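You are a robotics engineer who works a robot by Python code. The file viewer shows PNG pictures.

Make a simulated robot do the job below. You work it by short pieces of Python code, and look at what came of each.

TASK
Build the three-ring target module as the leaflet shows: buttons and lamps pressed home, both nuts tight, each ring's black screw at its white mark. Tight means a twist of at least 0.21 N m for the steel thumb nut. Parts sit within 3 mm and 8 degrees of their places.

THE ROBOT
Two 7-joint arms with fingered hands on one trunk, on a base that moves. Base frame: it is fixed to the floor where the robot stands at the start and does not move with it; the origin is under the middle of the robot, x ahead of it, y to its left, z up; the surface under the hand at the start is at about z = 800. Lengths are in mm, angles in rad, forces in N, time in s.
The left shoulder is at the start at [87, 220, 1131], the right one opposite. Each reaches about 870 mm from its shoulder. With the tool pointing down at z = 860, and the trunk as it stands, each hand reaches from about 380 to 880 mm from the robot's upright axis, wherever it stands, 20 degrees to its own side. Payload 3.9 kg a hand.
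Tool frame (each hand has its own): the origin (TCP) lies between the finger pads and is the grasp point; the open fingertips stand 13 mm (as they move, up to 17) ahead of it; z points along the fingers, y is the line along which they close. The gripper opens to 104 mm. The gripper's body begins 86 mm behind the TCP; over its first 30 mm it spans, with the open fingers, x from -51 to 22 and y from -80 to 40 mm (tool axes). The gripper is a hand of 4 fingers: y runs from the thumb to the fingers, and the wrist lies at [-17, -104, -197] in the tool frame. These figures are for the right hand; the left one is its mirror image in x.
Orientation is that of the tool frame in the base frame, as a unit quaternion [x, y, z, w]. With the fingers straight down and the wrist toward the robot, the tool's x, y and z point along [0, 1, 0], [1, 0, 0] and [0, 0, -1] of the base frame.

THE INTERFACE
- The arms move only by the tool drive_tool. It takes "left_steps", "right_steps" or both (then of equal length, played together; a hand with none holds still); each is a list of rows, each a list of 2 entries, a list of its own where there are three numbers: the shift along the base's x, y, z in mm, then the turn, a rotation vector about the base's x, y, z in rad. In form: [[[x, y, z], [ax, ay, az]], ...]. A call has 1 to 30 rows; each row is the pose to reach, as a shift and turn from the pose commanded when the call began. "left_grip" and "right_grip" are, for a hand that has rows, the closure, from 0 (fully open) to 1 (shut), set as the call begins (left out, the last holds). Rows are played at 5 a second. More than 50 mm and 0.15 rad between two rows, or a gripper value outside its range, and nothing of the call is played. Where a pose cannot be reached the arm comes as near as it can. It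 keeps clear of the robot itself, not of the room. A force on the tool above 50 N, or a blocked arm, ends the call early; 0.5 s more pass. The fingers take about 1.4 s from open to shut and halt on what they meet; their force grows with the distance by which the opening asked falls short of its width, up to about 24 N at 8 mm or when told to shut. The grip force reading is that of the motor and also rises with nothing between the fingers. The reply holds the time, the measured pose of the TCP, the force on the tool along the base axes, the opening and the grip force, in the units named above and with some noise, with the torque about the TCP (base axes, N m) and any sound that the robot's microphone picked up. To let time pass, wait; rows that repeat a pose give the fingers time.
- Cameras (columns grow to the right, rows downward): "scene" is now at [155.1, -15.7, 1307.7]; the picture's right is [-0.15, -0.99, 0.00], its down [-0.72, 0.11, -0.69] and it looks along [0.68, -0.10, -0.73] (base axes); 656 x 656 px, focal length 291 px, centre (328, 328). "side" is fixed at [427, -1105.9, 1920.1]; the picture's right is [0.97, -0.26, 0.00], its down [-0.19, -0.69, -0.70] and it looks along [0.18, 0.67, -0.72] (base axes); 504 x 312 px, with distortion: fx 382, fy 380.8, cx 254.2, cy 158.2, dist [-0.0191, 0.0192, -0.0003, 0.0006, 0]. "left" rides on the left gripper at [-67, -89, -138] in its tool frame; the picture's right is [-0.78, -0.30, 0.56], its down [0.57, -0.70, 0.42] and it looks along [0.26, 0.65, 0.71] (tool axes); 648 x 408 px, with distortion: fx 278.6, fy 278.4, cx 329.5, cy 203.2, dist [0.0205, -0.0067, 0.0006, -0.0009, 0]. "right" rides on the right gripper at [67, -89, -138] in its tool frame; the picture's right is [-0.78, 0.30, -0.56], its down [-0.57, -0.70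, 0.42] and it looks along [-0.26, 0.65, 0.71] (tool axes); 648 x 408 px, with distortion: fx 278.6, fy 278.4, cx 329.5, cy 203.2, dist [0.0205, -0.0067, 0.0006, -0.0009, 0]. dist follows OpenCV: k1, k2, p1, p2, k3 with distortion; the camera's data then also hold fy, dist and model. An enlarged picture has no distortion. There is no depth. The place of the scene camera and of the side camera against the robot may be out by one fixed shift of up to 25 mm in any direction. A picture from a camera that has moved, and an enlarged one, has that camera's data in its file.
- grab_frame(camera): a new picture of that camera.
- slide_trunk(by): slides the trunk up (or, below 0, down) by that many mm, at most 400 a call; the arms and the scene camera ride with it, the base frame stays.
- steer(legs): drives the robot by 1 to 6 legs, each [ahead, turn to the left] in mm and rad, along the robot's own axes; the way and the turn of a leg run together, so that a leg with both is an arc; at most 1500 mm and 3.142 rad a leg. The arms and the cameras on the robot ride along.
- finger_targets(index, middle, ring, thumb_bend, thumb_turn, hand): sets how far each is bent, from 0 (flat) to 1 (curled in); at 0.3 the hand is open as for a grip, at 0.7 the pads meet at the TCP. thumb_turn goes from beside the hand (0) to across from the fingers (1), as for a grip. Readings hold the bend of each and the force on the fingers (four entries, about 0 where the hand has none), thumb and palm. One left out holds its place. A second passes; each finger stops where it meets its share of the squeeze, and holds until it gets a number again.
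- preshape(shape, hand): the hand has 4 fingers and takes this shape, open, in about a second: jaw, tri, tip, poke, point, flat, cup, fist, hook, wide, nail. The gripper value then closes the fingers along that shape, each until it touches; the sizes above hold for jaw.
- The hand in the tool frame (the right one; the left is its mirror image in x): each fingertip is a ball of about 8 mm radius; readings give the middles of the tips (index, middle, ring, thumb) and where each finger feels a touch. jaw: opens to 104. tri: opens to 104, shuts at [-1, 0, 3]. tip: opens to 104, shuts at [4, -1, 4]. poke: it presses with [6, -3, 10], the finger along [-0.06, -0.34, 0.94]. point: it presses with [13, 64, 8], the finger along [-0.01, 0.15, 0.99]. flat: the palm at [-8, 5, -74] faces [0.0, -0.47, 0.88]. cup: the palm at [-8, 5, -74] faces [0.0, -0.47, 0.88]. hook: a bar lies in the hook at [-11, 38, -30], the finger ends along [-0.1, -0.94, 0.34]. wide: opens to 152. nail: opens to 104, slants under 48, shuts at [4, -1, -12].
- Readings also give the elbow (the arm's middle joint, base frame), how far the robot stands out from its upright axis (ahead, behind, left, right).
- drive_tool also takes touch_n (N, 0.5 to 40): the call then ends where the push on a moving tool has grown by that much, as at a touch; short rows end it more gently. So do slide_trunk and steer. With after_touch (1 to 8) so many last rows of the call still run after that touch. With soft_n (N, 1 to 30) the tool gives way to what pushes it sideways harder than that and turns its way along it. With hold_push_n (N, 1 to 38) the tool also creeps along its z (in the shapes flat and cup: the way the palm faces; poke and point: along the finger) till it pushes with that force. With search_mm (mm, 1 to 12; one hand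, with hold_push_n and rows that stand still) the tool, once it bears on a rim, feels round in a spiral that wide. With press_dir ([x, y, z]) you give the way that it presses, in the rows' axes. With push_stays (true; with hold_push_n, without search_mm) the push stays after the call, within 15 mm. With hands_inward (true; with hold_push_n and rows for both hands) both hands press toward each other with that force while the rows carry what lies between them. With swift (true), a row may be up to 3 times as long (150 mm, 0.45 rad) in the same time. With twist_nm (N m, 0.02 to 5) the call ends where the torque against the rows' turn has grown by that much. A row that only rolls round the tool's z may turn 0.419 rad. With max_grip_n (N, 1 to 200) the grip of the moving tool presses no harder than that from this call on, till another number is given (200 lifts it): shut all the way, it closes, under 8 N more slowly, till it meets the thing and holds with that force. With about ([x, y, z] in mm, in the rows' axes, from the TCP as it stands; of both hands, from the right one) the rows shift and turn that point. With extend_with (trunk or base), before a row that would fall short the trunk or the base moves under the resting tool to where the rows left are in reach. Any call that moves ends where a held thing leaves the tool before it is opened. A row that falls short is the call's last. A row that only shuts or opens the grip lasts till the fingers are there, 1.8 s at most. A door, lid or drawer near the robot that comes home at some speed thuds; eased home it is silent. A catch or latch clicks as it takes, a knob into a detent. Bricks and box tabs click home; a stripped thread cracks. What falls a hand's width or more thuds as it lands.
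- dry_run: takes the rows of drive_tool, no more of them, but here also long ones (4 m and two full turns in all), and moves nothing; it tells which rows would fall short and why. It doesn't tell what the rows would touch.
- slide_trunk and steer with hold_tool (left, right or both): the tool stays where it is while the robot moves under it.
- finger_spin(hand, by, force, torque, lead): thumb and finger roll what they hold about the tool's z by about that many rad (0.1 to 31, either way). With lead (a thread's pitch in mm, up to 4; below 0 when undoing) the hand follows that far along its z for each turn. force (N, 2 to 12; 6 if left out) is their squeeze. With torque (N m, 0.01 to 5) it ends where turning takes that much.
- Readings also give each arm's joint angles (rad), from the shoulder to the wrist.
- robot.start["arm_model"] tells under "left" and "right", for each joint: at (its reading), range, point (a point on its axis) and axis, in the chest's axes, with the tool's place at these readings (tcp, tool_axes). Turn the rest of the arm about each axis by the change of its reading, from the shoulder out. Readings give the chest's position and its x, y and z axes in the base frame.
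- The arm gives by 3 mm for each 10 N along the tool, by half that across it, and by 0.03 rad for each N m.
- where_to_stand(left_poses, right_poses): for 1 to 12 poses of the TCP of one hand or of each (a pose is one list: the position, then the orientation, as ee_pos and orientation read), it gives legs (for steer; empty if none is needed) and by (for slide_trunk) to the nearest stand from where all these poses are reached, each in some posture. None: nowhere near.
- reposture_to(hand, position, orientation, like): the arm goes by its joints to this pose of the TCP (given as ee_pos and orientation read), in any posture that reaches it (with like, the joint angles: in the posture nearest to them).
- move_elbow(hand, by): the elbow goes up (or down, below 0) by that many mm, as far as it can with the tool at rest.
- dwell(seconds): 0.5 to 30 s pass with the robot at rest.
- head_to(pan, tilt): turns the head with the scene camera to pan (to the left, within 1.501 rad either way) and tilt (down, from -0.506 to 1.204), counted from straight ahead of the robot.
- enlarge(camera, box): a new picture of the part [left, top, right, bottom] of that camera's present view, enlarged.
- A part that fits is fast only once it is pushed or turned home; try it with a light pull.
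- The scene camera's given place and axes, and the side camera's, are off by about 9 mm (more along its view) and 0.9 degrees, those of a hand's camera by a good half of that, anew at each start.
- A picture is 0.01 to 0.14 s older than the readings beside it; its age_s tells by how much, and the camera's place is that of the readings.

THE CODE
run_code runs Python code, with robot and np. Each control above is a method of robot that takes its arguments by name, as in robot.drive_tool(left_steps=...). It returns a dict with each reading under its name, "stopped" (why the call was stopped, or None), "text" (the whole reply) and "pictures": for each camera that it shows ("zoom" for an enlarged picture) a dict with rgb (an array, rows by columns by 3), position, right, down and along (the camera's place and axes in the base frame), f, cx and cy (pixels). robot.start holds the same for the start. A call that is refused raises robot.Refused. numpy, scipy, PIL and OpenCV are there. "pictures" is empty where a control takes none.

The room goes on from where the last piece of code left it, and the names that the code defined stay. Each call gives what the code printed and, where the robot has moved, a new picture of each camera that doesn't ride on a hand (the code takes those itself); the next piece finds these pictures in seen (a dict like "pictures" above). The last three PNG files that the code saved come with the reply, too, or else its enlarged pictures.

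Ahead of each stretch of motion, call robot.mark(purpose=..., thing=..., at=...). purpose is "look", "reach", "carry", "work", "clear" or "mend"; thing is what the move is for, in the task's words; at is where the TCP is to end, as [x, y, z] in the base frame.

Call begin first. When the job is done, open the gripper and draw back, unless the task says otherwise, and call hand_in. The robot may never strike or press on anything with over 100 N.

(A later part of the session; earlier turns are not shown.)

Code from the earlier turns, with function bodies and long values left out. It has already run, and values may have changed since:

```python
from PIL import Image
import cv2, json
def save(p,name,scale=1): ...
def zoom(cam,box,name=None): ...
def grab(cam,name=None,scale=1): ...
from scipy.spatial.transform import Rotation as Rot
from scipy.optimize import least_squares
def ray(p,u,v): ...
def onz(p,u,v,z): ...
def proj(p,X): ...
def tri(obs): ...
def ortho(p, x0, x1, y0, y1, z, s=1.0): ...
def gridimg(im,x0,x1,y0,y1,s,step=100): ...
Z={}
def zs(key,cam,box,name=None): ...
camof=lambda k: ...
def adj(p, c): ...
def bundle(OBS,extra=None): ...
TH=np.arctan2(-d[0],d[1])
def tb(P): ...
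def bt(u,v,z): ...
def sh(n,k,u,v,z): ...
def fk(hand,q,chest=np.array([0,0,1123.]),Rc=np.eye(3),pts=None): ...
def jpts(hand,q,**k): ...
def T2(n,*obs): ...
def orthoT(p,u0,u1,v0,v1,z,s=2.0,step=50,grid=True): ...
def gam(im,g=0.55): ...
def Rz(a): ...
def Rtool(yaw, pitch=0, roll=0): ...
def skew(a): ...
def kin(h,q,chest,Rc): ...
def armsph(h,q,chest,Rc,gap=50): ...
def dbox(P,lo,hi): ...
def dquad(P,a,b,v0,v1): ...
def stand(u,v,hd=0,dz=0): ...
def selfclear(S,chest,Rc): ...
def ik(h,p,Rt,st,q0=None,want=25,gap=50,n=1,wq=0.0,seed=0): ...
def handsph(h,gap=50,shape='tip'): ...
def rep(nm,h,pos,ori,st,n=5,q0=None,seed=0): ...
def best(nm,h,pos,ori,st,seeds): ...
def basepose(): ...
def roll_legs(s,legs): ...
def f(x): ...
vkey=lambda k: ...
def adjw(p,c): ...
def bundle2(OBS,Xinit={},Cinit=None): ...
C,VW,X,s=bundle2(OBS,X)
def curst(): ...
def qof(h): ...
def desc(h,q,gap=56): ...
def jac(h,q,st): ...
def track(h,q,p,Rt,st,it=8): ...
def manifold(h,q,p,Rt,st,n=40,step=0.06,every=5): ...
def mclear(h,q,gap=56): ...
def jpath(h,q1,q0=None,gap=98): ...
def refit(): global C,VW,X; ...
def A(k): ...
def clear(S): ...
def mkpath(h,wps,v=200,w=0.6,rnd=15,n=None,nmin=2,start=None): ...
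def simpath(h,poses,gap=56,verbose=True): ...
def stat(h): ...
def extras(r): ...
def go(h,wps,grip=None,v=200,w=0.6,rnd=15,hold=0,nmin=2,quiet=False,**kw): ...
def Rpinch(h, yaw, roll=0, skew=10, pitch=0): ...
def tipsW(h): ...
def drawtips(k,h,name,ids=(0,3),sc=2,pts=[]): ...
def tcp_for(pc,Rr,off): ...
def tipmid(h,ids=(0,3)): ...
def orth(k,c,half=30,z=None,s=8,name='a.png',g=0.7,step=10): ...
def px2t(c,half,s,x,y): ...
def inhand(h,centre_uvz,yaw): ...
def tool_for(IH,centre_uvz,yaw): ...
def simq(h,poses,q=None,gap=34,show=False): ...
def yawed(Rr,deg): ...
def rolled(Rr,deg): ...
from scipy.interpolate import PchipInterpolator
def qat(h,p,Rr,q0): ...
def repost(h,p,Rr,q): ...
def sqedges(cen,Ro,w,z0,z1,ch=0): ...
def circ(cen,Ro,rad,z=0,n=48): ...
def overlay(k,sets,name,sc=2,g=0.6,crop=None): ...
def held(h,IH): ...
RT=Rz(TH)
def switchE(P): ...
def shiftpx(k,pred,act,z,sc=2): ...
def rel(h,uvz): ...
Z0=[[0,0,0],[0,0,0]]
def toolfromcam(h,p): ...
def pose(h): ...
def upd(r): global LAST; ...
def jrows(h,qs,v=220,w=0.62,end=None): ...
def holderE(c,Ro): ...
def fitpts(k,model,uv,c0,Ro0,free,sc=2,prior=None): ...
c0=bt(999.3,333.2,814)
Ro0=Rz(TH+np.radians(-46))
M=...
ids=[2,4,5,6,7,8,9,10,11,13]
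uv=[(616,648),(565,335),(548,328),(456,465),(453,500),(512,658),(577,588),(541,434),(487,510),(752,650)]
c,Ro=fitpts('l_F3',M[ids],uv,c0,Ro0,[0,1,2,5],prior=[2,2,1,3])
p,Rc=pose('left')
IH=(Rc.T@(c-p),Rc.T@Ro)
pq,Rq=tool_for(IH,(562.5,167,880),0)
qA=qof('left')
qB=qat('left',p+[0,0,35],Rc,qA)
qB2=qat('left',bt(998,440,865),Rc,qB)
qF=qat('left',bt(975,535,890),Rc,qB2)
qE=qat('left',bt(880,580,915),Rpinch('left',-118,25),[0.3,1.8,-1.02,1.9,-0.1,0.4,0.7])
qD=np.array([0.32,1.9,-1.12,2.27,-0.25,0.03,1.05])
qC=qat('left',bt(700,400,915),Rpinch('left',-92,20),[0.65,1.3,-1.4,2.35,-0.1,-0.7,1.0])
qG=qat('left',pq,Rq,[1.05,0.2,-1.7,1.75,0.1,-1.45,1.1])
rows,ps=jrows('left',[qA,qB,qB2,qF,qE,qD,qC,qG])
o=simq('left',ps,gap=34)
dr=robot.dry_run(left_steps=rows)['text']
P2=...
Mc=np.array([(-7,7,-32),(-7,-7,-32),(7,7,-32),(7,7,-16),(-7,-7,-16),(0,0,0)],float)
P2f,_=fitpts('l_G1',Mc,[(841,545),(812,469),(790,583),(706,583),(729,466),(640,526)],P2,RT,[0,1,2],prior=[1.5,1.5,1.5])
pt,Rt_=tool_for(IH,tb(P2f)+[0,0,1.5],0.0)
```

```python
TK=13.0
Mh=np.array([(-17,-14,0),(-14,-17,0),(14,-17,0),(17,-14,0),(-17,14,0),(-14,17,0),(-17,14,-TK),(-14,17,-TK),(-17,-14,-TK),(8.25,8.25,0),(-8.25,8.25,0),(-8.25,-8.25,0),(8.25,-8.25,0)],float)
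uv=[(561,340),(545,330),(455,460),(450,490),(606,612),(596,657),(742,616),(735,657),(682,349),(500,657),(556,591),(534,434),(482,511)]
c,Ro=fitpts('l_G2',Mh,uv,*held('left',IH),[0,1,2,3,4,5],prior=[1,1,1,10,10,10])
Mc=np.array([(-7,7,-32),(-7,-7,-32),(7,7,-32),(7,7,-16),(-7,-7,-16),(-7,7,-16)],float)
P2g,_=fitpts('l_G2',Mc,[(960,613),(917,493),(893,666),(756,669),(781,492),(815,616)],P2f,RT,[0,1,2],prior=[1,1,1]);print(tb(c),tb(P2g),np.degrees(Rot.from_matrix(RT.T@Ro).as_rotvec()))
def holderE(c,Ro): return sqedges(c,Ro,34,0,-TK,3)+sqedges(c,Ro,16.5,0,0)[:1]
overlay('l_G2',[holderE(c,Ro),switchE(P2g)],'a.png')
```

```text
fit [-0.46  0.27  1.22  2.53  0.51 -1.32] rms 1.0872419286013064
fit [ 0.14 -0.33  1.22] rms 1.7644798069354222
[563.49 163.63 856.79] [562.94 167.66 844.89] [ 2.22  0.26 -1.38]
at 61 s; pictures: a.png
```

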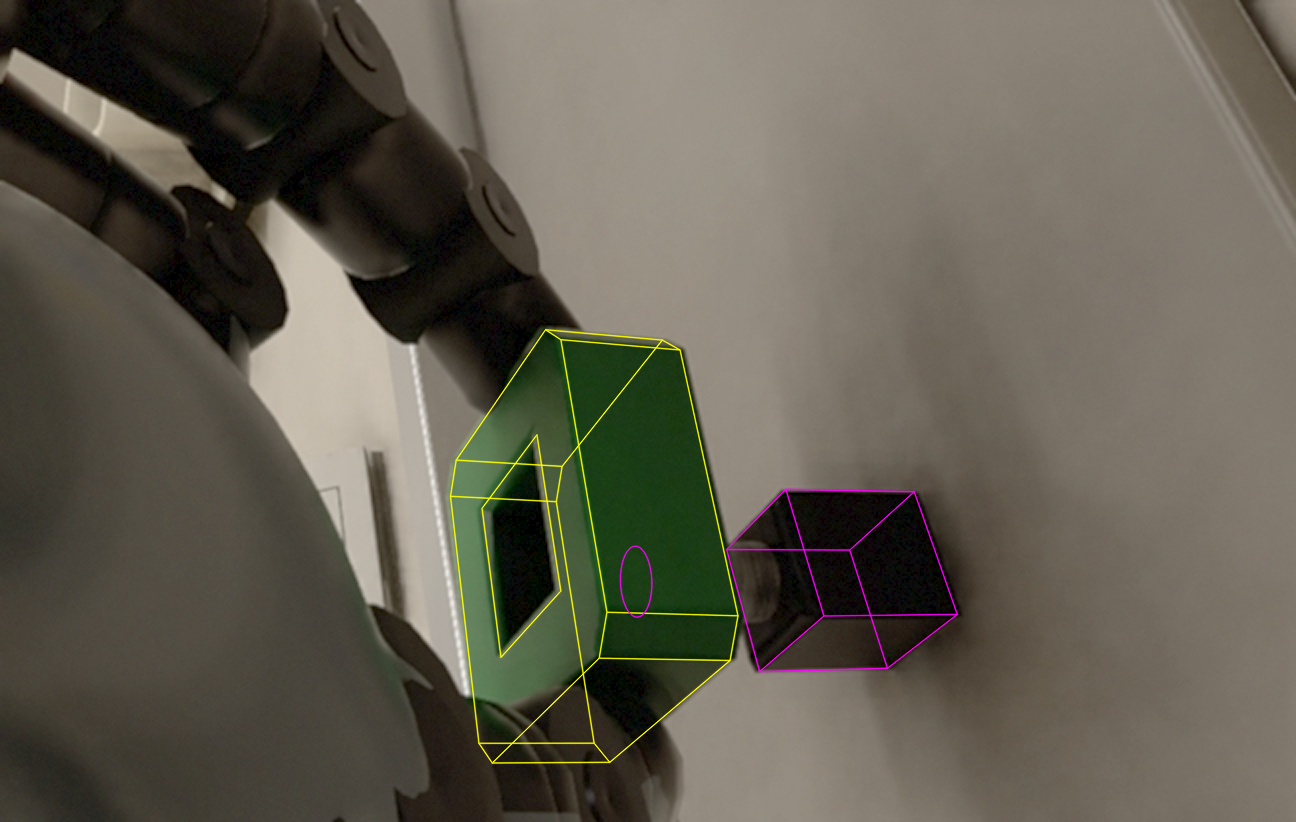

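```python
CMD={}
def cmd(h): return (CMD[h][0].copy(),CMD[h][1].copy()) if h in CMD else pose(h)
def send(rowsd,grips={},**kw):
    a={h+'_steps':rw for h,rw in rowsd.items()};a.update({h+'_grip':g for h,g in grips.items() if g is not None})
    st={h:cmd(h) for h in rowsd}
    r=upd(robot.drive_tool(**a,**kw))
    soft=r['stopped'] is not None or any(k in kw for k in('hold_push_n','soft_n','search_mm')) or any('short' in k for k in r)
    for h,rw in rowsd.items():
        if soft: CMD.pop(h,None)
        else: CMD[h]=(st[h][0]+np.array(rw[-1][0]),Rot.from_rotvec(rw[-1][1]).as_matrix()@st[h][1])
        stat(h)
        if h in CMD: print('  off cmd',tb(pose(h)[0]-CMD[h][0]),np.degrees(Rot.from_matrix(pose(h)[1]@CMD[h][1].T).as_rotvec()))
    extras(r);return r
def extras(r):
    for k in r:
        if k in robot.start or 'joints allow' in k or k.startswith('stopped in') or 'mean force' in k and max(map(abs,r[k]))<0.6: continue
        print('  ',k,':',r[k])
def go(h,wps,grip=None,v=200,w=0.6,rnd=15,hold=0,nmin=2,**kw):
    rows,poses=mkpath(h,wps,v,w,rnd,nmin=nmin,start=cmd(h));rows+=[rows[-1]]*hold
    return send({h:rows},{h:grip},**kw)
def rel(h,uvz): return cmd(h)[0]+bt(*uvz)
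def grip(h,g,**kw): return send({h:[Z0]},{h:g},**kw)
def jrows(h,qs,v=220,w=0.62):
    qs=np.array(qs);L=np.r_[0,np.cumsum(np.linalg.norm(np.diff(qs,axis=0),axis=1)**0.7+1e-6)]
    F=PchipInterpolator(L,qs);ss=np.linspace(0,L[-1],200);K=[kin(h,F(s),*curst())[2:] for s in ss]
    dt=[max(np.linalg.norm(K[i+1][0]-K[i][0])/v,Rot.from_matrix(K[i+1][1]@K[i][1].T).magnitude()/w,np.abs(F(ss[i+1])-F(ss[i])).max()/1.2) for i in range(199)]
    T=np.r_[0,np.cumsum(dt)];n=int(np.ceil(T[-1]/0.2))+2
    vel=np.minimum(1,np.minimum(np.arange(1,n+1),np.arange(n,0,-1))/2.5);fr=np.cumsum(vel)/vel.sum();tt=fr*T[-1]
    P0,Rs=K[0];poses=[kin(h,F(s),*curst())[2:] for s in np.interp(tt,T,ss)]
    Pt,Rtr=cmd(h);dP=P0-Pt;dR=Rot.from_matrix(Rs@Rtr.T).as_rotvec()
    rows=[[[float(a) for a in p-P0+dP*f],[float(a) for a in (Rot.from_rotvec(dR*f)*Rot.from_matrix(Rr@Rs.T)).as_rotvec()]] for (p,Rr),f in zip(poses,fr)]
    return rows,poses
def mark(purpose,thing,at): robot.mark(purpose=purpose,thing=thing,at=[round(float(a),1) for a in at])
p,Rc=pose('left');Rm=RT@Rot.from_rotvec(np.radians([1.5,0.2,-0.9])).as_matrix();IH=(Rc.T@(c-[0,0,0.4]-p),Rc.T@Rm)
pt,Rt_=tool_for(IH,(562.8,167.7,844.5),0.0)
r=go('left',[(p+[0,0,2],None),(pt+[0,0,14],Rt_),(pt,Rt_)],v=20,rnd=1.5,touch_n=3)
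zs('l_G3','left',[290,170,430,310]);overlay('l_G3',[holderE(*held('left',IH)),switchE(P2g)],'a.png');print(tb(held('left',IH)[0]))
```

```text
left t 63.4 stopped None tcp [565.16 163.56 846.6 ] yaw -81.0 F [0.4, -0.3, -0.5] T [-0.05, 0.02, -0.03] gap 28.6 gf 6.8 [6.3, 0.1, 0.1, 0.0, 6.4, 0.0]
  q [ 0.74  0.11 -1.55  1.56 -0.27 -1.4   0.86] rm box 6 79 hand rail 13 77 own 81 elb [ 627.  567. 1025.]
  off cmd [ 0.23 -1.21  1.07] [ 0.47 -0.23 -0.02]
   left_touch : [[-8.0, 13.5, 3.8], None, None, [-0.7, -18.8, 3.1]]
[563.03 166.49 845.59]
at 63 s; pictures: scene, side, a.png
```

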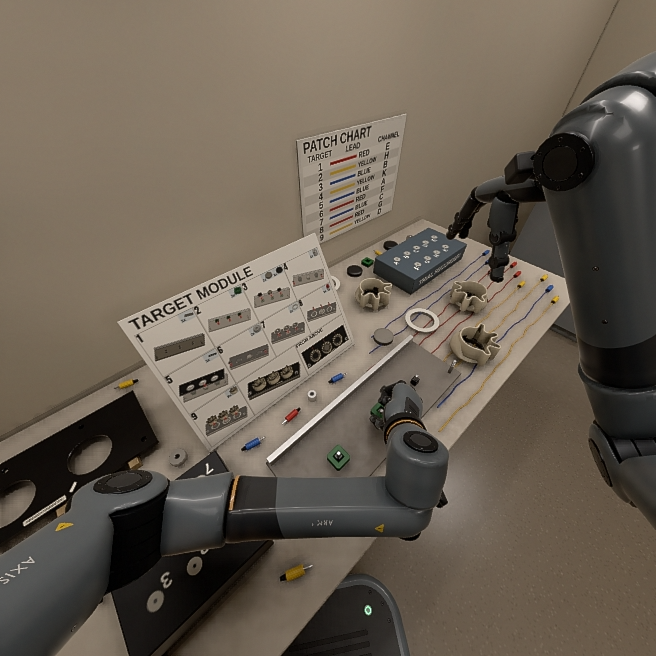

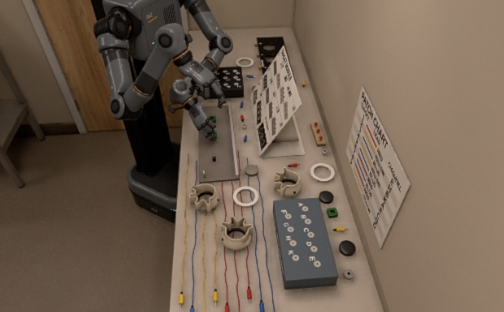

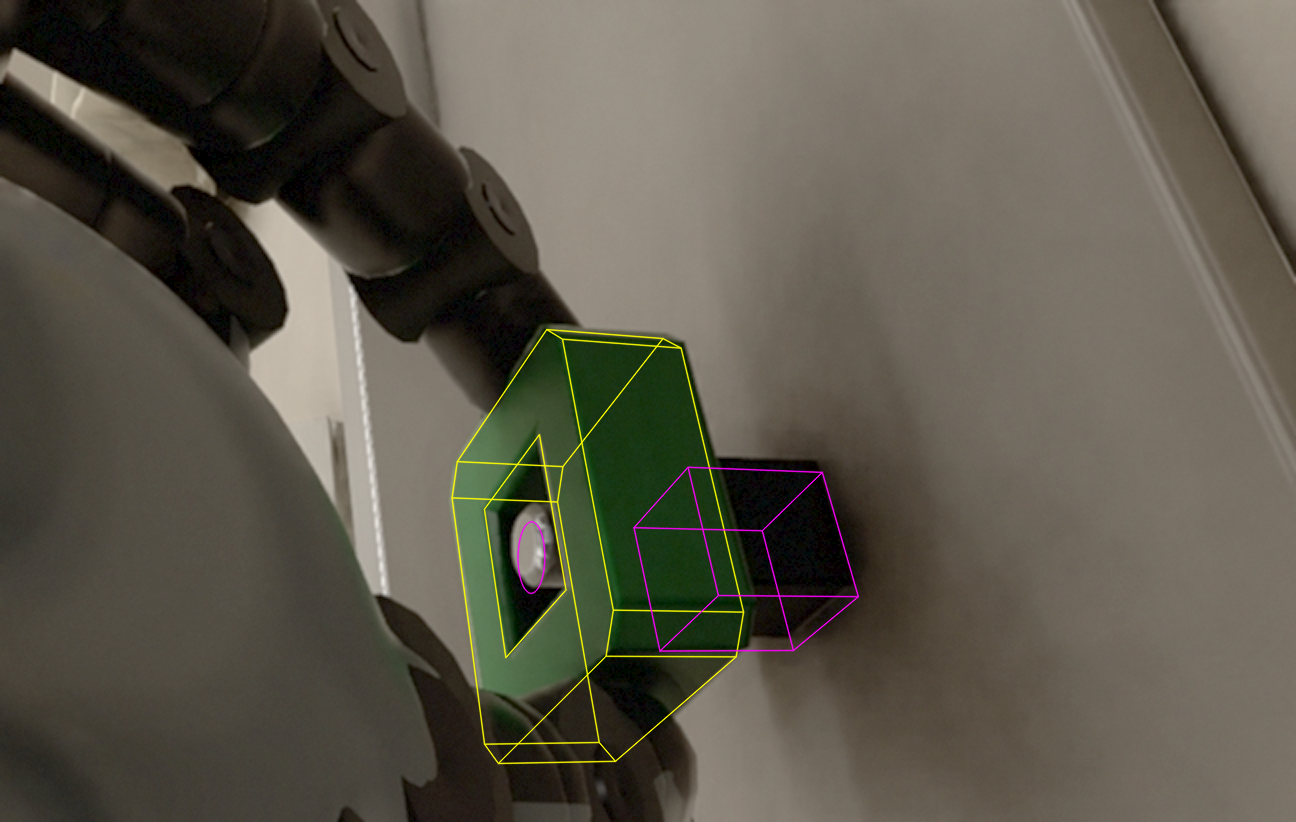

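```python
mark('work','green holder',rel('left',(0,0,-19)))
r=send({'left':[Z0]*3},hold_push_n=5,search_mm=2,press_dir=[0,0,-1])
print(tb(held('left',IH)[0]))
zs('l_G4','left',[290,170,430,310]);overlay('l_G4',[holderE(*held('left',IH)),switchE(P2g)],'a.png')
```

```text
left t 82.5 stopped None tcp [565.71 164.94 828.46] yaw -80.8 F [-3.0, 1.6, -1.0] T [0.01, 0.03, -0.03] gap 28.2 gf 10.0 [6.7, 0.0, 0.1, 0.1, 7.4, 0.0]
  q [ 0.7   0.1  -1.55  1.51 -0.31 -1.36  0.87] rm box 7 65 hand rail 17 71 own 74 elb [ 618.  573. 1016.]
   left_mean force : [-0.29, 0.94, 3.01]
   left_touch : [[-7.9, 14.2, 4.6], None, None, [-2.0, -19.1, 2.8]]
   the left tool went since the first touch : [1.0, 0.6, 1.7]
[563.57 167.86 827.45]
at 82 s; pictures: scene, side, a.png
```

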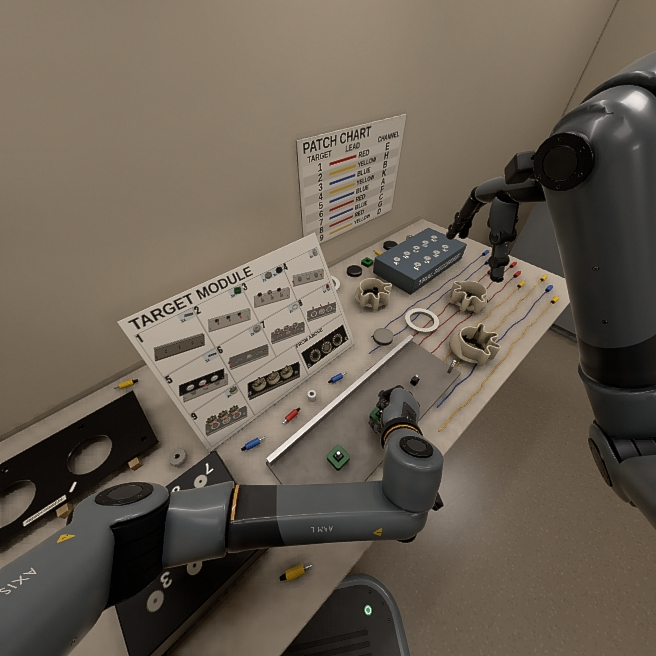

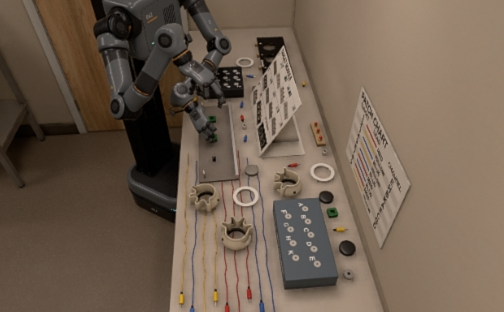

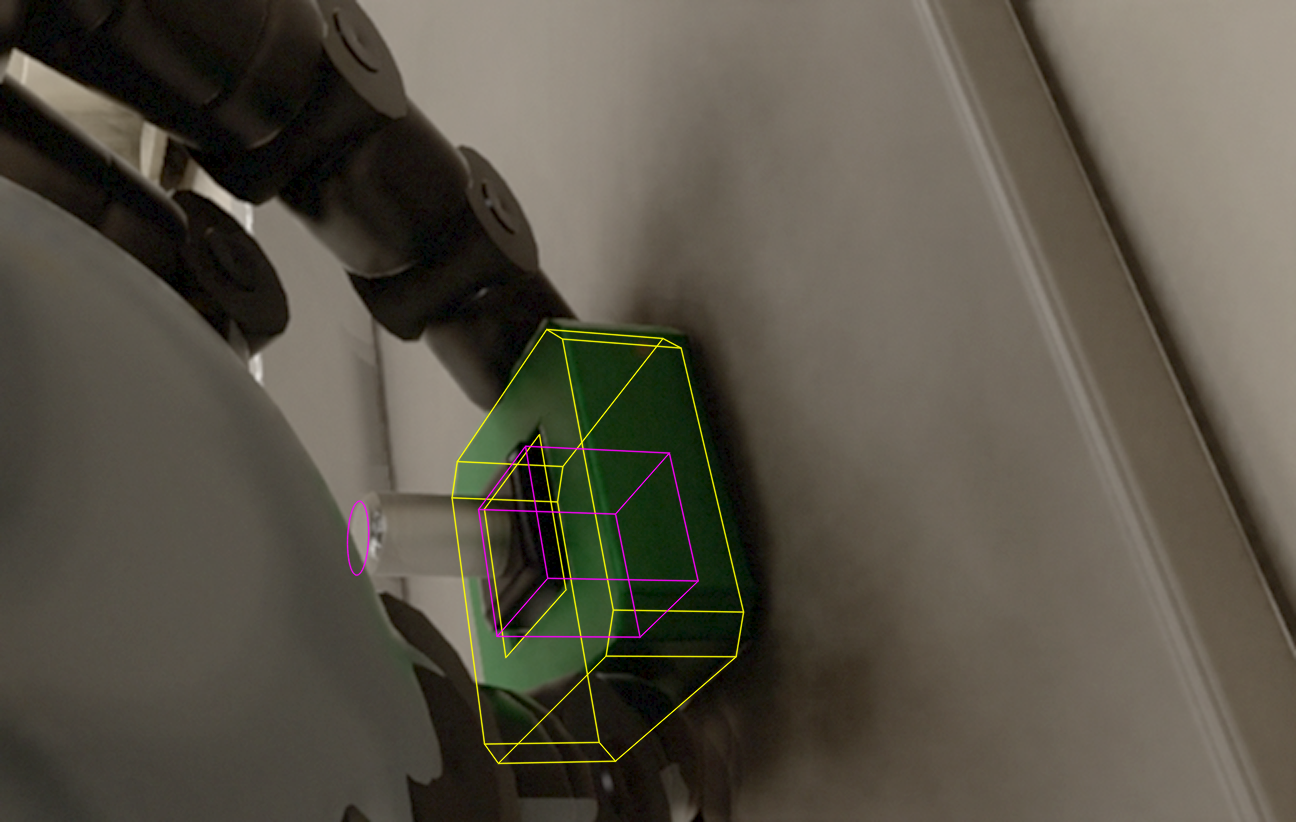

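```python
mark('clear','green holder',bt(714,420,1020))
r=grip('left',0.54)
p,Rc=cmd('left')
wps=[(p+[0,0,55],None),(bt(705,410,1020),Rtool(-62))]
rows,ps=mkpath('left',wps,v=220,rnd=20,start=cmd('left'));o=simq('left',ps,gap=50);print(o)
if o['emax']<2 and o['clear']>20: r=go('left',wps,v=220,rnd=20)
zs('sc_E2','scene',[320,365,430,475],'b.png')
stB=(300,-110,15,120)
qr=qof('right')
for nm,pos,ori in (('g3',(969,-256,815),(85,0,0)),('g3',(969,-256,815),(3,0,0)),('pin3',(563,43,828),(90,0,0)),('pin3',(563,43,828),(0,0,0)),('bk1',(963,-185,815),(40,0,0)),('bk2',(980,-402,815),(60,0,0)),('bk2',(980,-402,815),(-60,0,0)),('pin1',(563,293,850),(60,0,0)),('pin3',(563,43,850),(50,0,0)),('sp2',(1011,43,820),(70,0,0)),('studR',(522,-44,850),(70,0,0)),('studL',(522,380,850),(70,0,0))):
    best(nm,'right',pos,ori,stB,(qr,np.array([1.0,1.0,-1.5,1.2,0,-0.5,1.0]),np.array([1.0,1.0,-1.5,1.2,-0.5,0.5,1.5])))
```

```text
left t 84.0 stopped None tcp [567.57 164.31 829.7 ] yaw -80.9 F [0.3, 0.1, 1.0] T [0.05, -0.01, 0.02] gap 50.6 gf 0.0 [0.0, 0.0, 0.0, 0.0, 1.0, 0.1]
  q [ 0.7   0.1  -1.55  1.51 -0.31 -1.36  0.87] rm box 7 66 hand rail 17 70 own 74 elb [ 619.  573. 1017.]
  off cmd [ 1.86 -0.62  1.24] [-0.07 -0.09 -0.09]
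   left_mean force : [-0.91, -0.09, 0.28]
   left_touch : [None, None, None, [-3.1, -40.2, 13.2]]
{'q': array([ 0.22,  0.85, -0.48,  2.51,  0.61, -1.54,  0.62]), 'emax': np.float64(35.1), 'clear': 73, 'own': 75, 'dq': np.float64(0.18)}
g3 (85, 0, 0) [ 1.    1.02 -1.66  0.87 -0.4   0.88  1.34] err 0.0 ('wall', 14, 37) ('rec', 9, 34) own 223 elb [ 684. -441. 1176.]
g3 (3, 0, 0) [ 1.04  1.21 -1.76  1.67  0.42 -0.64  1.72] err 0.0 ('rec', 12, 57) ('rec', 9, -8) own 239 elb [ 666. -481. 1215.]
pin3 (90, 0, 0) [ 1.06  0.72 -1.88  2.2   0.22 -0.71  0.95] err 0.0 ('r1', 12, 77) ('rail', 15, 40) own 54 elb [ 703. -365. 1143.]
pin3 (0, 0, 0) [-0.03  0.1  -1.35  1.87 -0.67 -1.74  1.48] err 0.2 ('r1', 5, 35) ('rail', 13, 25) own -14 elb [ 422. -308.  952.]
bk1 (40, 0, 0) [ 0.31  0.56 -0.37  1.56  0.66 -1.   -0.05] err 0.0 ('rec', 15, 59) ('rec', 9, 0) own 152 elb [ 574. -410. 1014.]
bk2 (60, 0, 0) [ 0.82  1.23 -1.57  0.9  -0.26  0.76  1.42] err 0.0 ('rec', 12, 60) ('wall', 15, 24) own 241 elb [ 642. -499. 1184.]
bk2 (-60, 0, 0) [ 0.74  1.14 -1.26  1.49  0.68 -1.3   2.11] err 0.0 ('rec', 15, 60) ('rec', 9, 26) own 234 elb [ 644. -488. 1160.]
pin1 (60, 0, 0) [ 0.58 -0.29 -1.31  1.29  0.03 -1.19  0.81] err 0.0 ('r1', 4, 93) ('rail', 15, 54) own 10 elb [ 530. -152. 1017.]
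pin3 (50, 0, 0) [ 1.32  0.51 -2.08  2.28  0.13 -1.25  1.94] err 0.0 ('r1', 12, 94) ('rail', 15, 54) own 20 elb [ 725. -282. 1187.]
sp2 (70, 0, 0) [ 1.19  0.14 -0.98  0.36  1.59 -0.79 -0.81] err 0.2 ('wall', 15, 18) ('wall', 15, -5) own 135 elb [ 690. -191. 1148.]
studR (70, 0, 0) [ 1.06  0.89 -2.15  2.47 -0.24 -1.02  1.48] err 0.2 ('r1', 12, 91) ('r1', 10, 9) own -18 elb [ 693. -413. 1161.]
studL (70, 0, 0) none
at 84 s; pictures: scene, side, b.png
```

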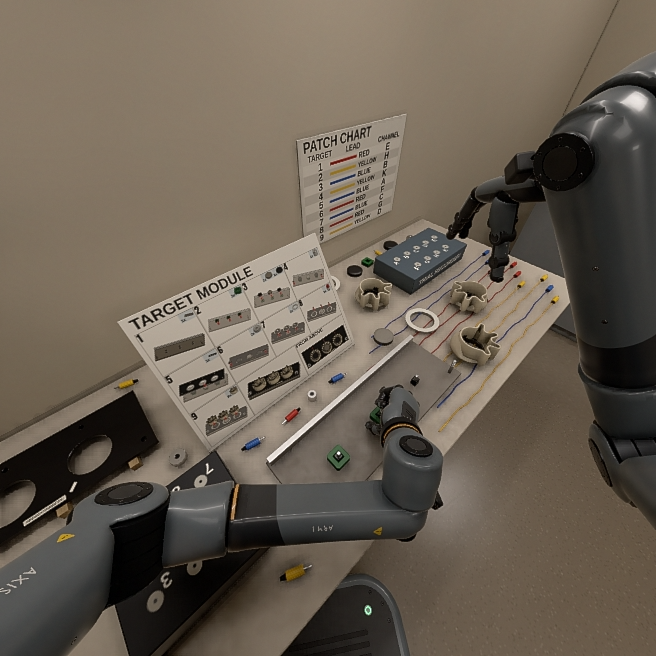

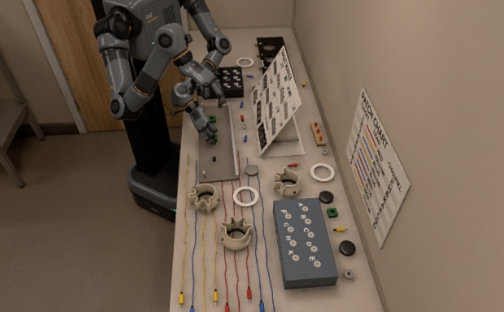

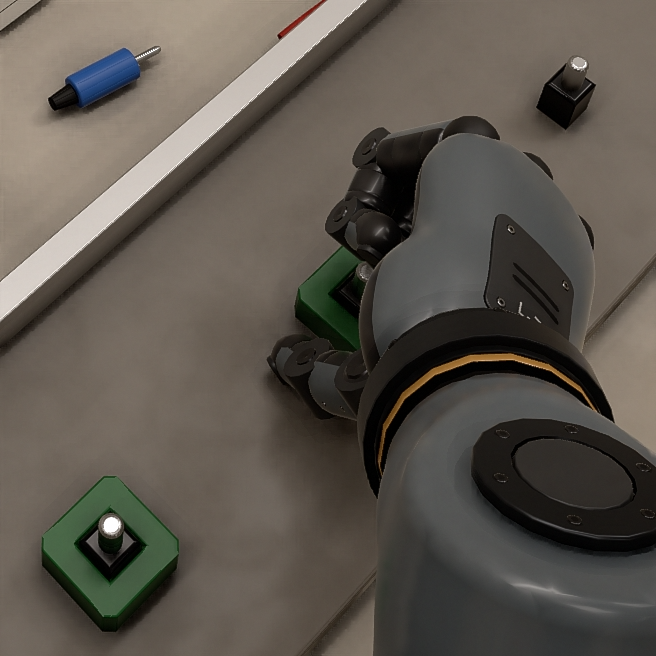

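```python
wps=[(p+[0,0,55],None),(bt(720,335,985),Rtool(-58))]
rows,ps=mkpath('left',wps,v=220,rnd=20,start=cmd('left'));o=simq('left',ps,gap=50);print(o)
def planlegs(goal,l1=40,l3=200,x0=(-1.2,500,2)):
    s0=basepose()
    def f(x): return roll_legs(s0,[[l1,x[0]],[x[1],0],[l3,x[2]]])[-1]-goal
    x=least_squares(f,x0).x;return [[l1,float(x[0])],[float(x[1]),0],[l3,float(x[2])]]
def checklegs(legs):
    worst={}
    for u,v,hd in roll_legs(basepose(),legs)[::3]:
        st=(bt(u,v,curst()[0][2]),Rz(TH+np.radians(hd)))
        for h in('left','right'):
            S=armsph(h,qof(h),*st,100)[0];D=clear(S);k=min(D,key=lambda k:D[k].min())
            if D[k].min()<worst.get(h,(1e9,))[0]: worst[h]=(round(D[k].min()),k,int(D[k].argmin()),(round(u),round(v),round(hd)))
    return worst
if o['emax']<2 and o['clear']>20:
    r=go('left',wps,v=220,rnd=20)
    legs=planlegs(np.array([290,-80,20.]));print(legs,checklegs(legs))
zs('sc_E2','scene',[320,365,430,475],'b.png')
```

```text
{'q': array([ 0.4 ,  0.67, -0.7 ,  2.32,  0.43, -1.52,  0.71]), 'emax': np.float64(0.0), 'clear': 73, 'own': 75, 'dq': np.float64(0.14)}
left t 86.5 stopped None tcp [722.33 334.91 986.74] yaw -58.0 F [0.4, -0.1, -0.7] T [-0.01, 0.01, -0.01] gap 48.2 gf 0.0 [0.0, 0.0, 0.0, 0.0, 0.1, 0.0]
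  q [ 0.4   0.66 -0.69  2.33  0.43 -1.53  0.69] rm box 4 146 hand leaf 15 79 own 144 elb [ 672.  748. 1031.]
  off cmd [ 2.33 -0.09  1.74] [ 0.13 -0.16 -0.  ]
[[40, -1.229111749331457], [508.08407728193515, 0], [200, 2.1779143671547447]] {'left': (47, 'leaf', 29, (282, -82, 15)), 'right': (117, 'wall', 29, (282, -82, 15))}
at 86 s; pictures: scene, side, b.png
```

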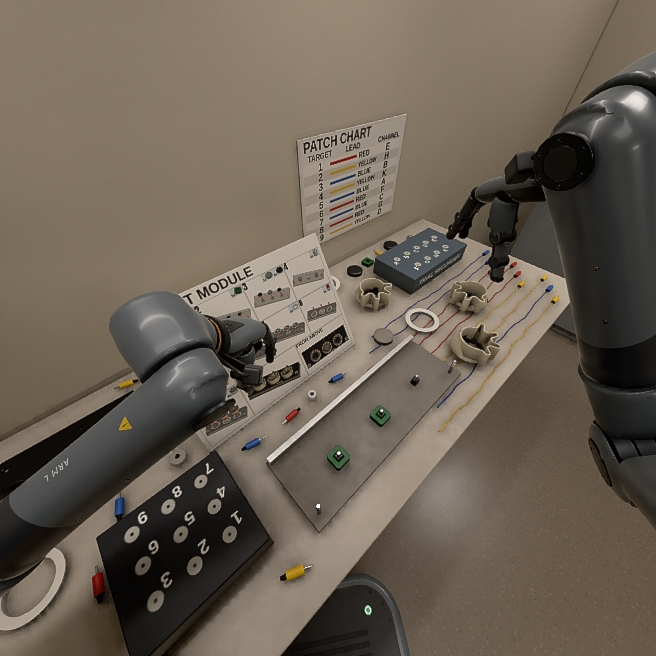

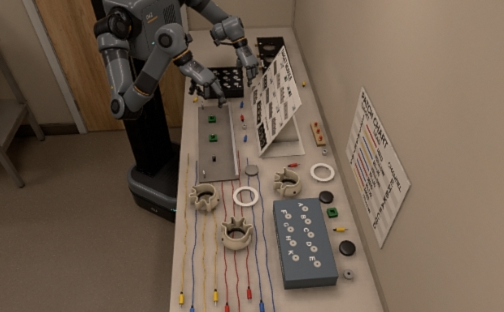

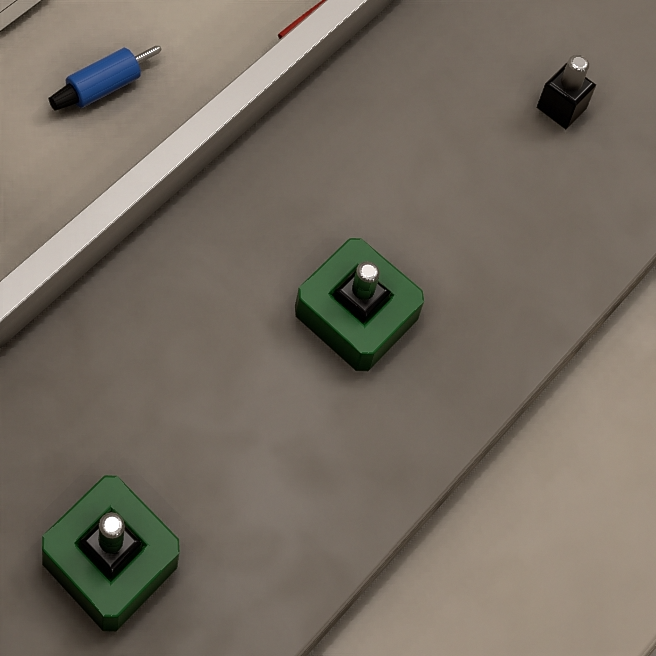

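```python
q=adj(seen['scene'],C['scene']);print(tb(onz(q,555,331,0)),tb(onz(q,572,341,0)),tb(onz(q,568,300,800)),tb(onz(q,421,220,800)))
st=stand(290,-80,20,118)
for h in('left','right'):
    S=armsph(h,qof(h),*st,50 if h=='left' else 100)[0];D=clear(S);print(h,{k:round(d.min()) for k,d in D.items()})
mv=[]
for u,v,hd in roll_legs(basepose(),legs):
    S=armsph('right',qof('right'),bt(u,v,1241),Rz(TH+np.radians(hd)),100)[0];P=tb(S[:,:3]);mv.append(P[P[:,1].argmin()])
mv=np.array(mv);print(mv[mv[:,1].argmin()],mv[:,0].min())
zs('sc_cab','scene',[490,170,656,400],'a.png');R=grab('right','b.png',1.3)
```

```text
[  349.84 -1515.52     0.  ] [  245.15 -1500.74     0.  ] [ 411.83 -564.48  800.  ] [1028.44 -679.5   800.  ]
left {'rec': 374, 'box': 225, 'table': 186, 'wall': 285, 'r1': 296, 'r2': 409, 'r3': 232, 'rail': 167, 'plate': 399, 'leaf': 77, 'prop': 92}
right {'rec': 174, 'box': 706, 'table': 208, 'wall': 101, 'r1': 206, 'r2': 144, 'r3': 235, 'rail': 327, 'plate': 746, 'leaf': 213, 'prop': 309}
[ 261.36 -701.49 1171.68] -260.6934277166306
at 86 s; pictures: a.png, b.png
```

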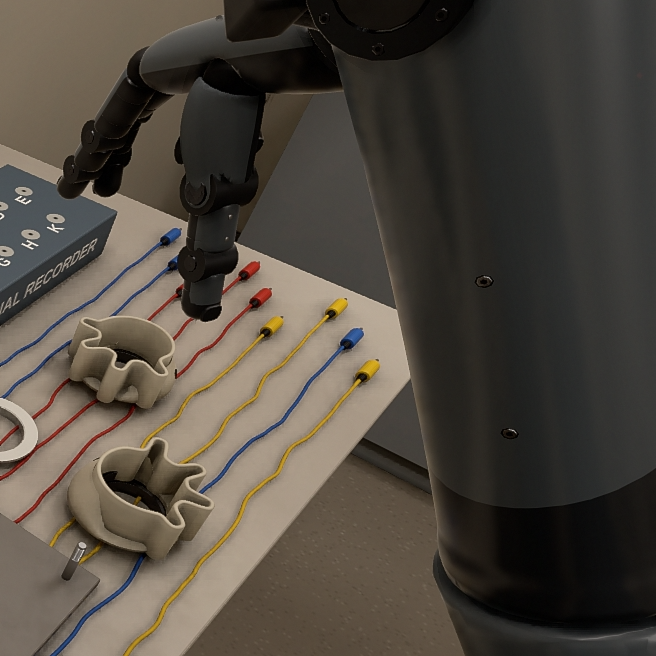

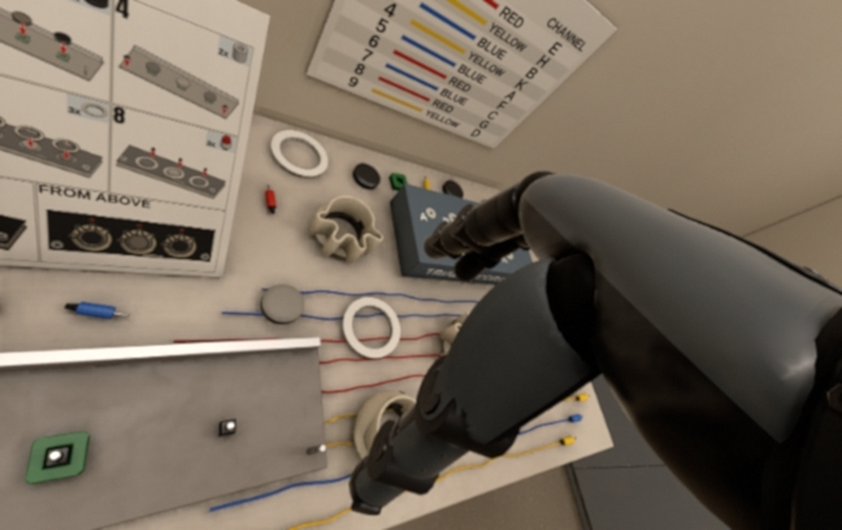

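```python
mark('reach','green holder',bt(969,-256,815))
def drive(legs):
    r=upd(robot.steer(legs=legs));CMD.clear();print(r['stopped'],r['t'],basepose(),r['chest position']);extras(r);return r
r=drive(legs);stat('left');stat('right')
L=grab('left','a.png',1.3);R=grab('right','b.png',1.3)
```

```text
stopped in leg 1: the robot was blocked (the scanner: something stands in the base's way); the commanded pose is now the measured one 93.9 [ 302.42  522.01 -100.6 ] [377.5, 471.0, 1238.6]
   stops so far : 1
left t 93.9 stopped stopped in leg 1: the robot was blocked (the scanner: something stands in the base's way); the commanded pose is now the measured one tcp [277.48  37.56 985.81] yaw -124.0 F [-0.3, 0.1, -0.1] T [0.0, 0.0, -0.01] gap 48.2 gf 0.0 [0.0, 0.0, 0.1, 0.0, 0.0, 0.0]
  q [ 0.4   0.66 -0.69  2.32  0.43 -1.53  0.69] rm rail 3 147 hand r1 15 233 own 143 elb [ 633.  250. 1030.]
right t 93.9 stopped stopped in leg 1: the robot was blocked (the scanner: something stands in the base's way); the commanded pose is now the measured one tcp [ -86.59   51.09 1149.63] yaw -100.4 F [-0.1, 0.4, 0.0] T [-0.01, -0.01, 0.0] gap 103.8 gf 0.1 [0.0, 0.0, 0.1, 0.1, 0.0, 0.1]
  q [ 0.51  0.65  0.07  2.2   0.66 -1.98  0.46] ] arm table 0 508 hand r1 13 613 own 182 elb [-120.  359. 1060.]
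at 94 s; pictures: scene, side, a.png, b.png
```

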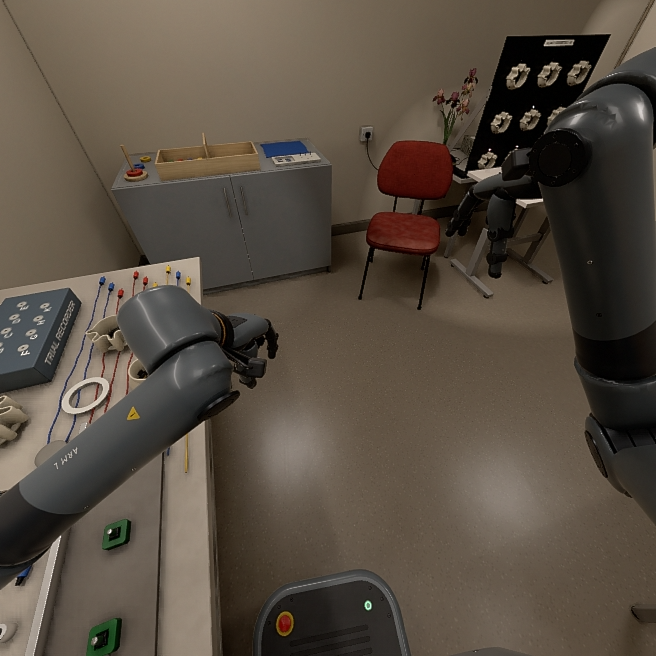

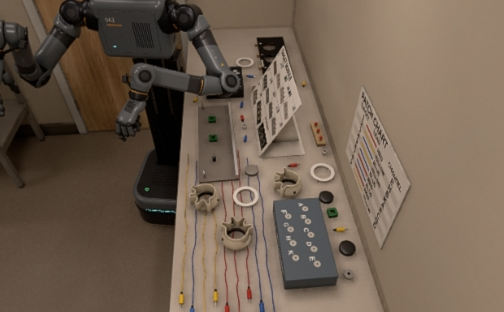

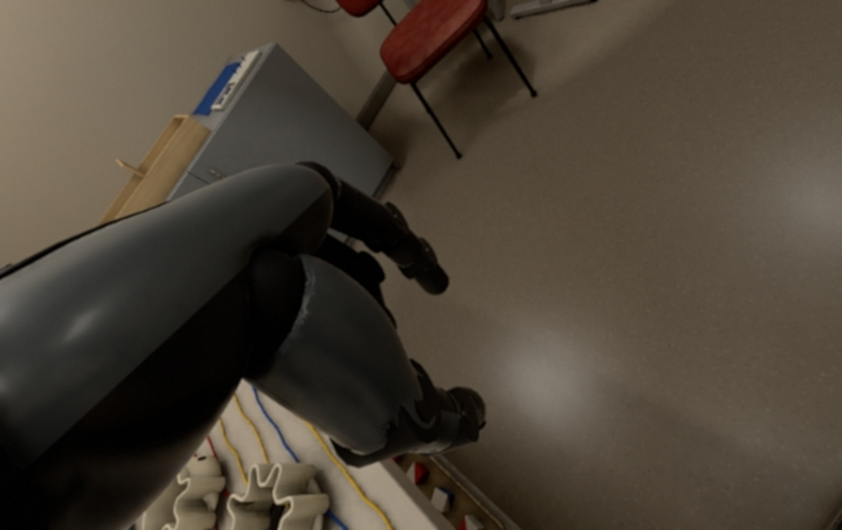

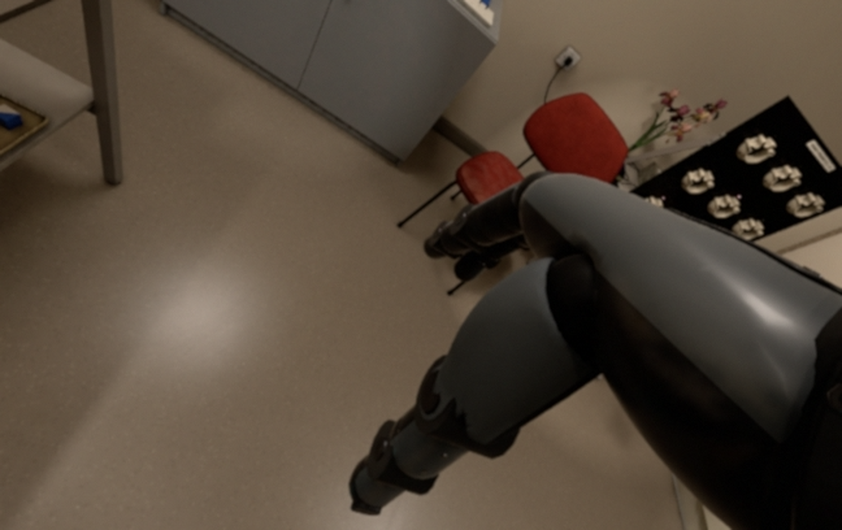

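```python
s0=basepose();goal=np.array([290,-80,20.])
def f(x): return roll_legs(s0,[[x[0],0],[x[1],x[2]]])[-1]-goal
x=least_squares(f,[500,200,2.1]).x;legs=[[float(x[0]),0.0],[float(x[1]),float(x[2])]];print(legs,checklegs(legs));print(roll_legs(s0,legs)[::10])
if x[1]>60:
    r=drive(legs);stat('left');stat('right')
    L=grab('left','a.png',1.3);R=grab('right','b.png',1.3)
```

```text
[[537.8454051660453, 0.0], [137.3701120020981, 2.1048026178232946]] {'left': (41, 'leaf', 29, (282, -82, 13)), 'right': (101, 'wall', 29, (290, -80, 20))}
[[ 300.44  511.44 -100.6 ]
 [ 280.66  405.7  -100.6 ]
 [ 260.88  299.97 -100.6 ]
 [ 241.1   194.23 -100.6 ]
 [ 221.32   88.5  -100.6 ]
 [ 203.07   -9.37  -98.18]
 [ 204.91  -36.59  -74.07]
 [ 217.72  -60.67  -49.95]
 [ 239.24  -77.42  -25.83]
 [ 265.73  -83.91   -1.71]]
None 102.4 [290.38 -76.64  23.33] [276.7, -120.3, 1240.1]
   stops so far : 1
   cut short : leg 2
left t 102.4 stopped None tcp [708.23 175.44 984.68] yaw 0.2 F [0.0, -0.4, -0.8] T [-0.01, 0.04, 0.04] gap 48.2 gf 0.0 [0.0, 0.0, 0.1, 0.0, 0.0, 0.0]
  q [ 0.4   0.66 -0.69  2.32  0.43 -1.53  0.69] rm table 3 192 hand leaf 13 84 own 143 elb [ 331.  350. 1031.]
right t 102.4 stopped None tcp [ 901.3  -135.81 1149.18] yaw 23.7 F [-0.1, -0.5, 0.2] T [-0.01, -0.01, -0.01] gap 103.8 gf 0.0 [0.0, 0.0, 0.1, 0.0, 0.0, 0.0]
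  q [ 0.51  0.65  0.07  2.2   0.66 -1.98  0.46] ] arm r2 3 143 hand wall 15 108 own 182 elb [ 664. -334. 1061.]
at 102 s; pictures: scene, side, a.png, b.png
```

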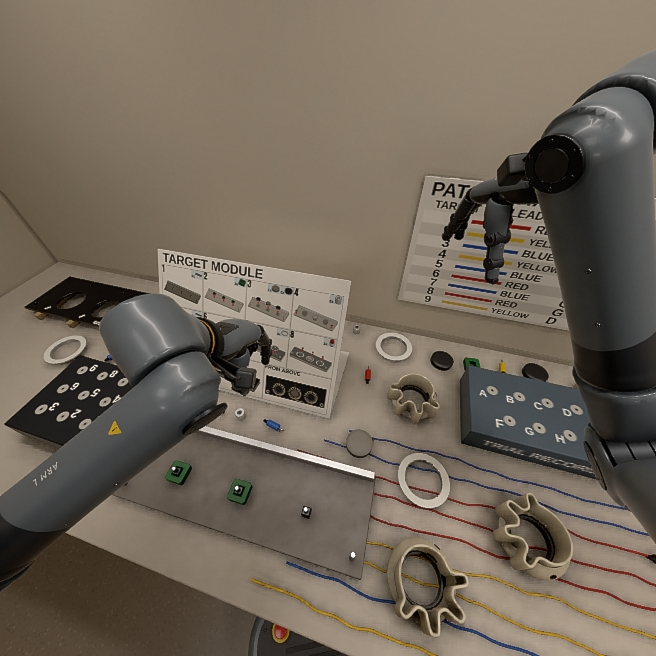

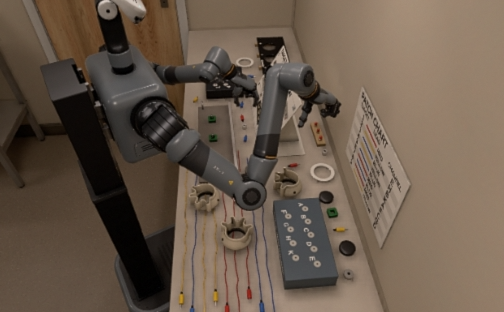

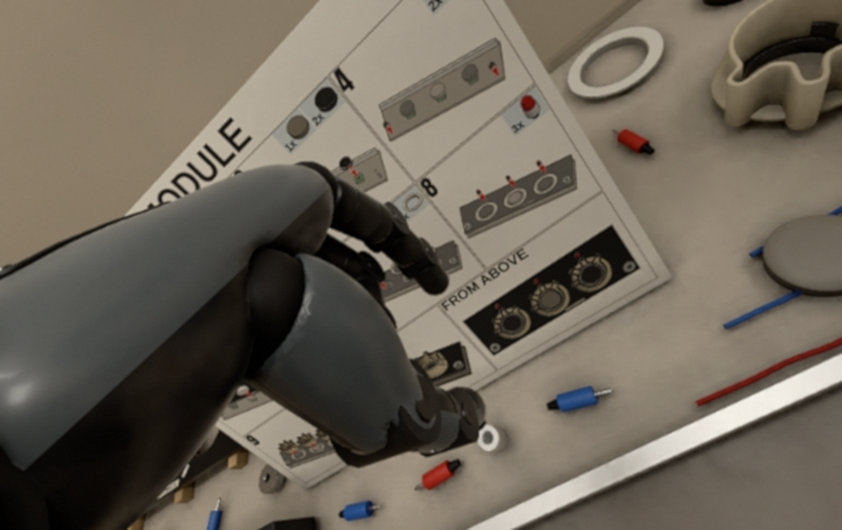

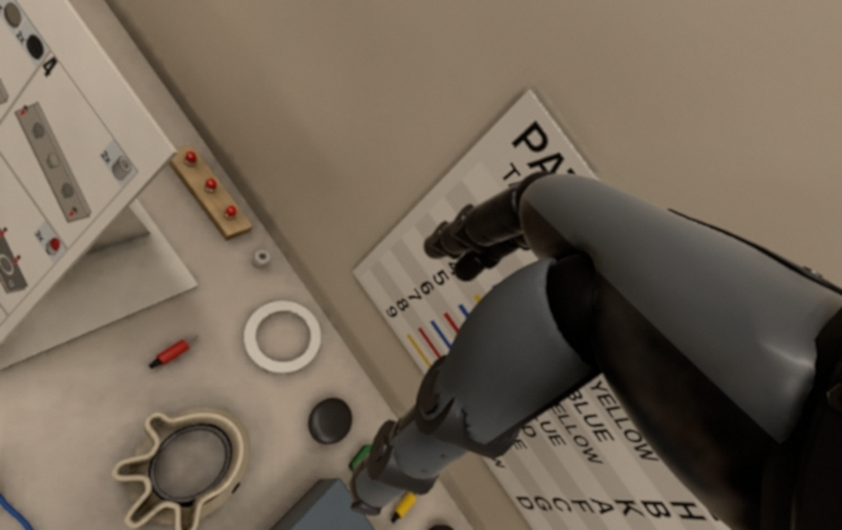

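```python
zs('sc_B1','scene',[420,320,555,455],'a.png');zs('r_B1','right',[90,100,390,408],'b.png');zs('sc_B2','scene',[285,415,445,575],'c.png')
```

```text
at 102 s; pictures: a.png, b.png, c.png
```

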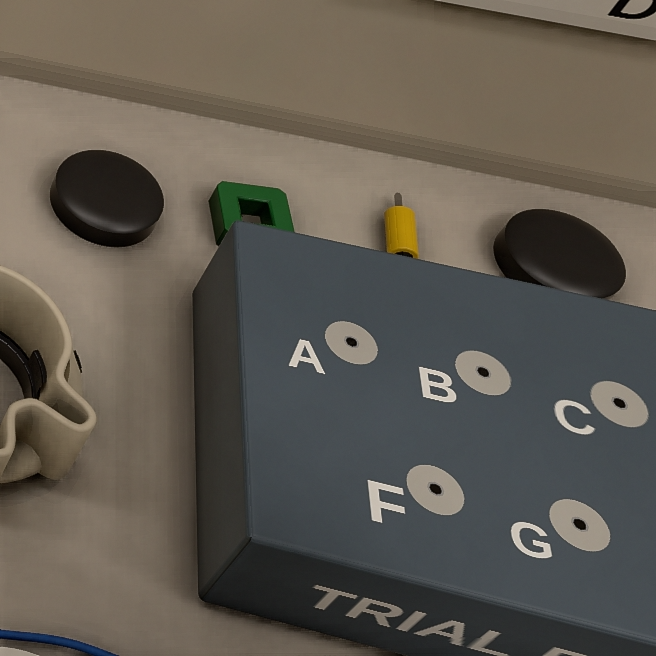

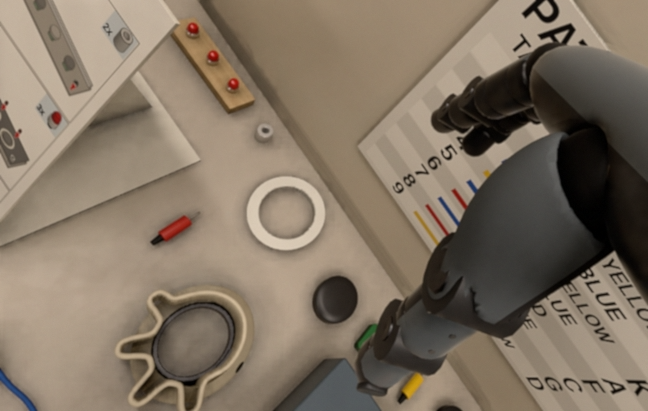

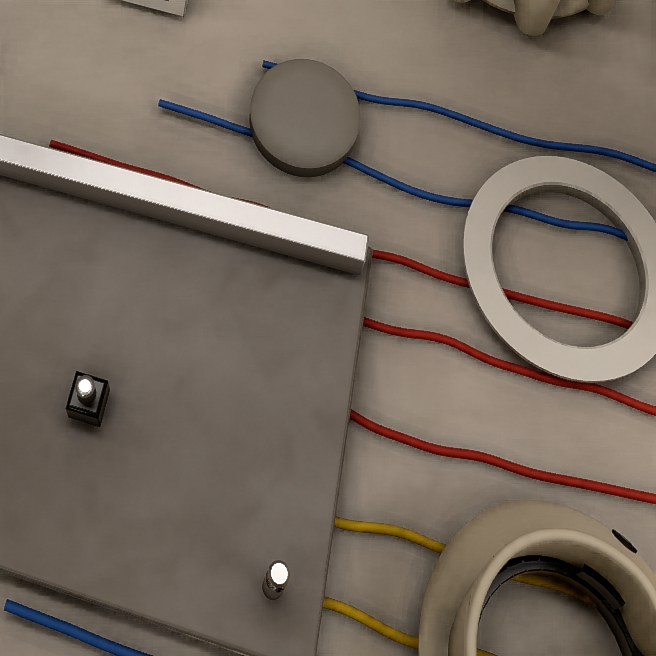

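```python
zs('sc_B3','scene',[335,305,455,425],'a.png');zs('r_B2','right',[110,100,290,260],'b.png');zs('l_B4','left',[330,170,648,408],'c.png')
```

```text
at 102 s; pictures: a.png, b.png, c.png
```

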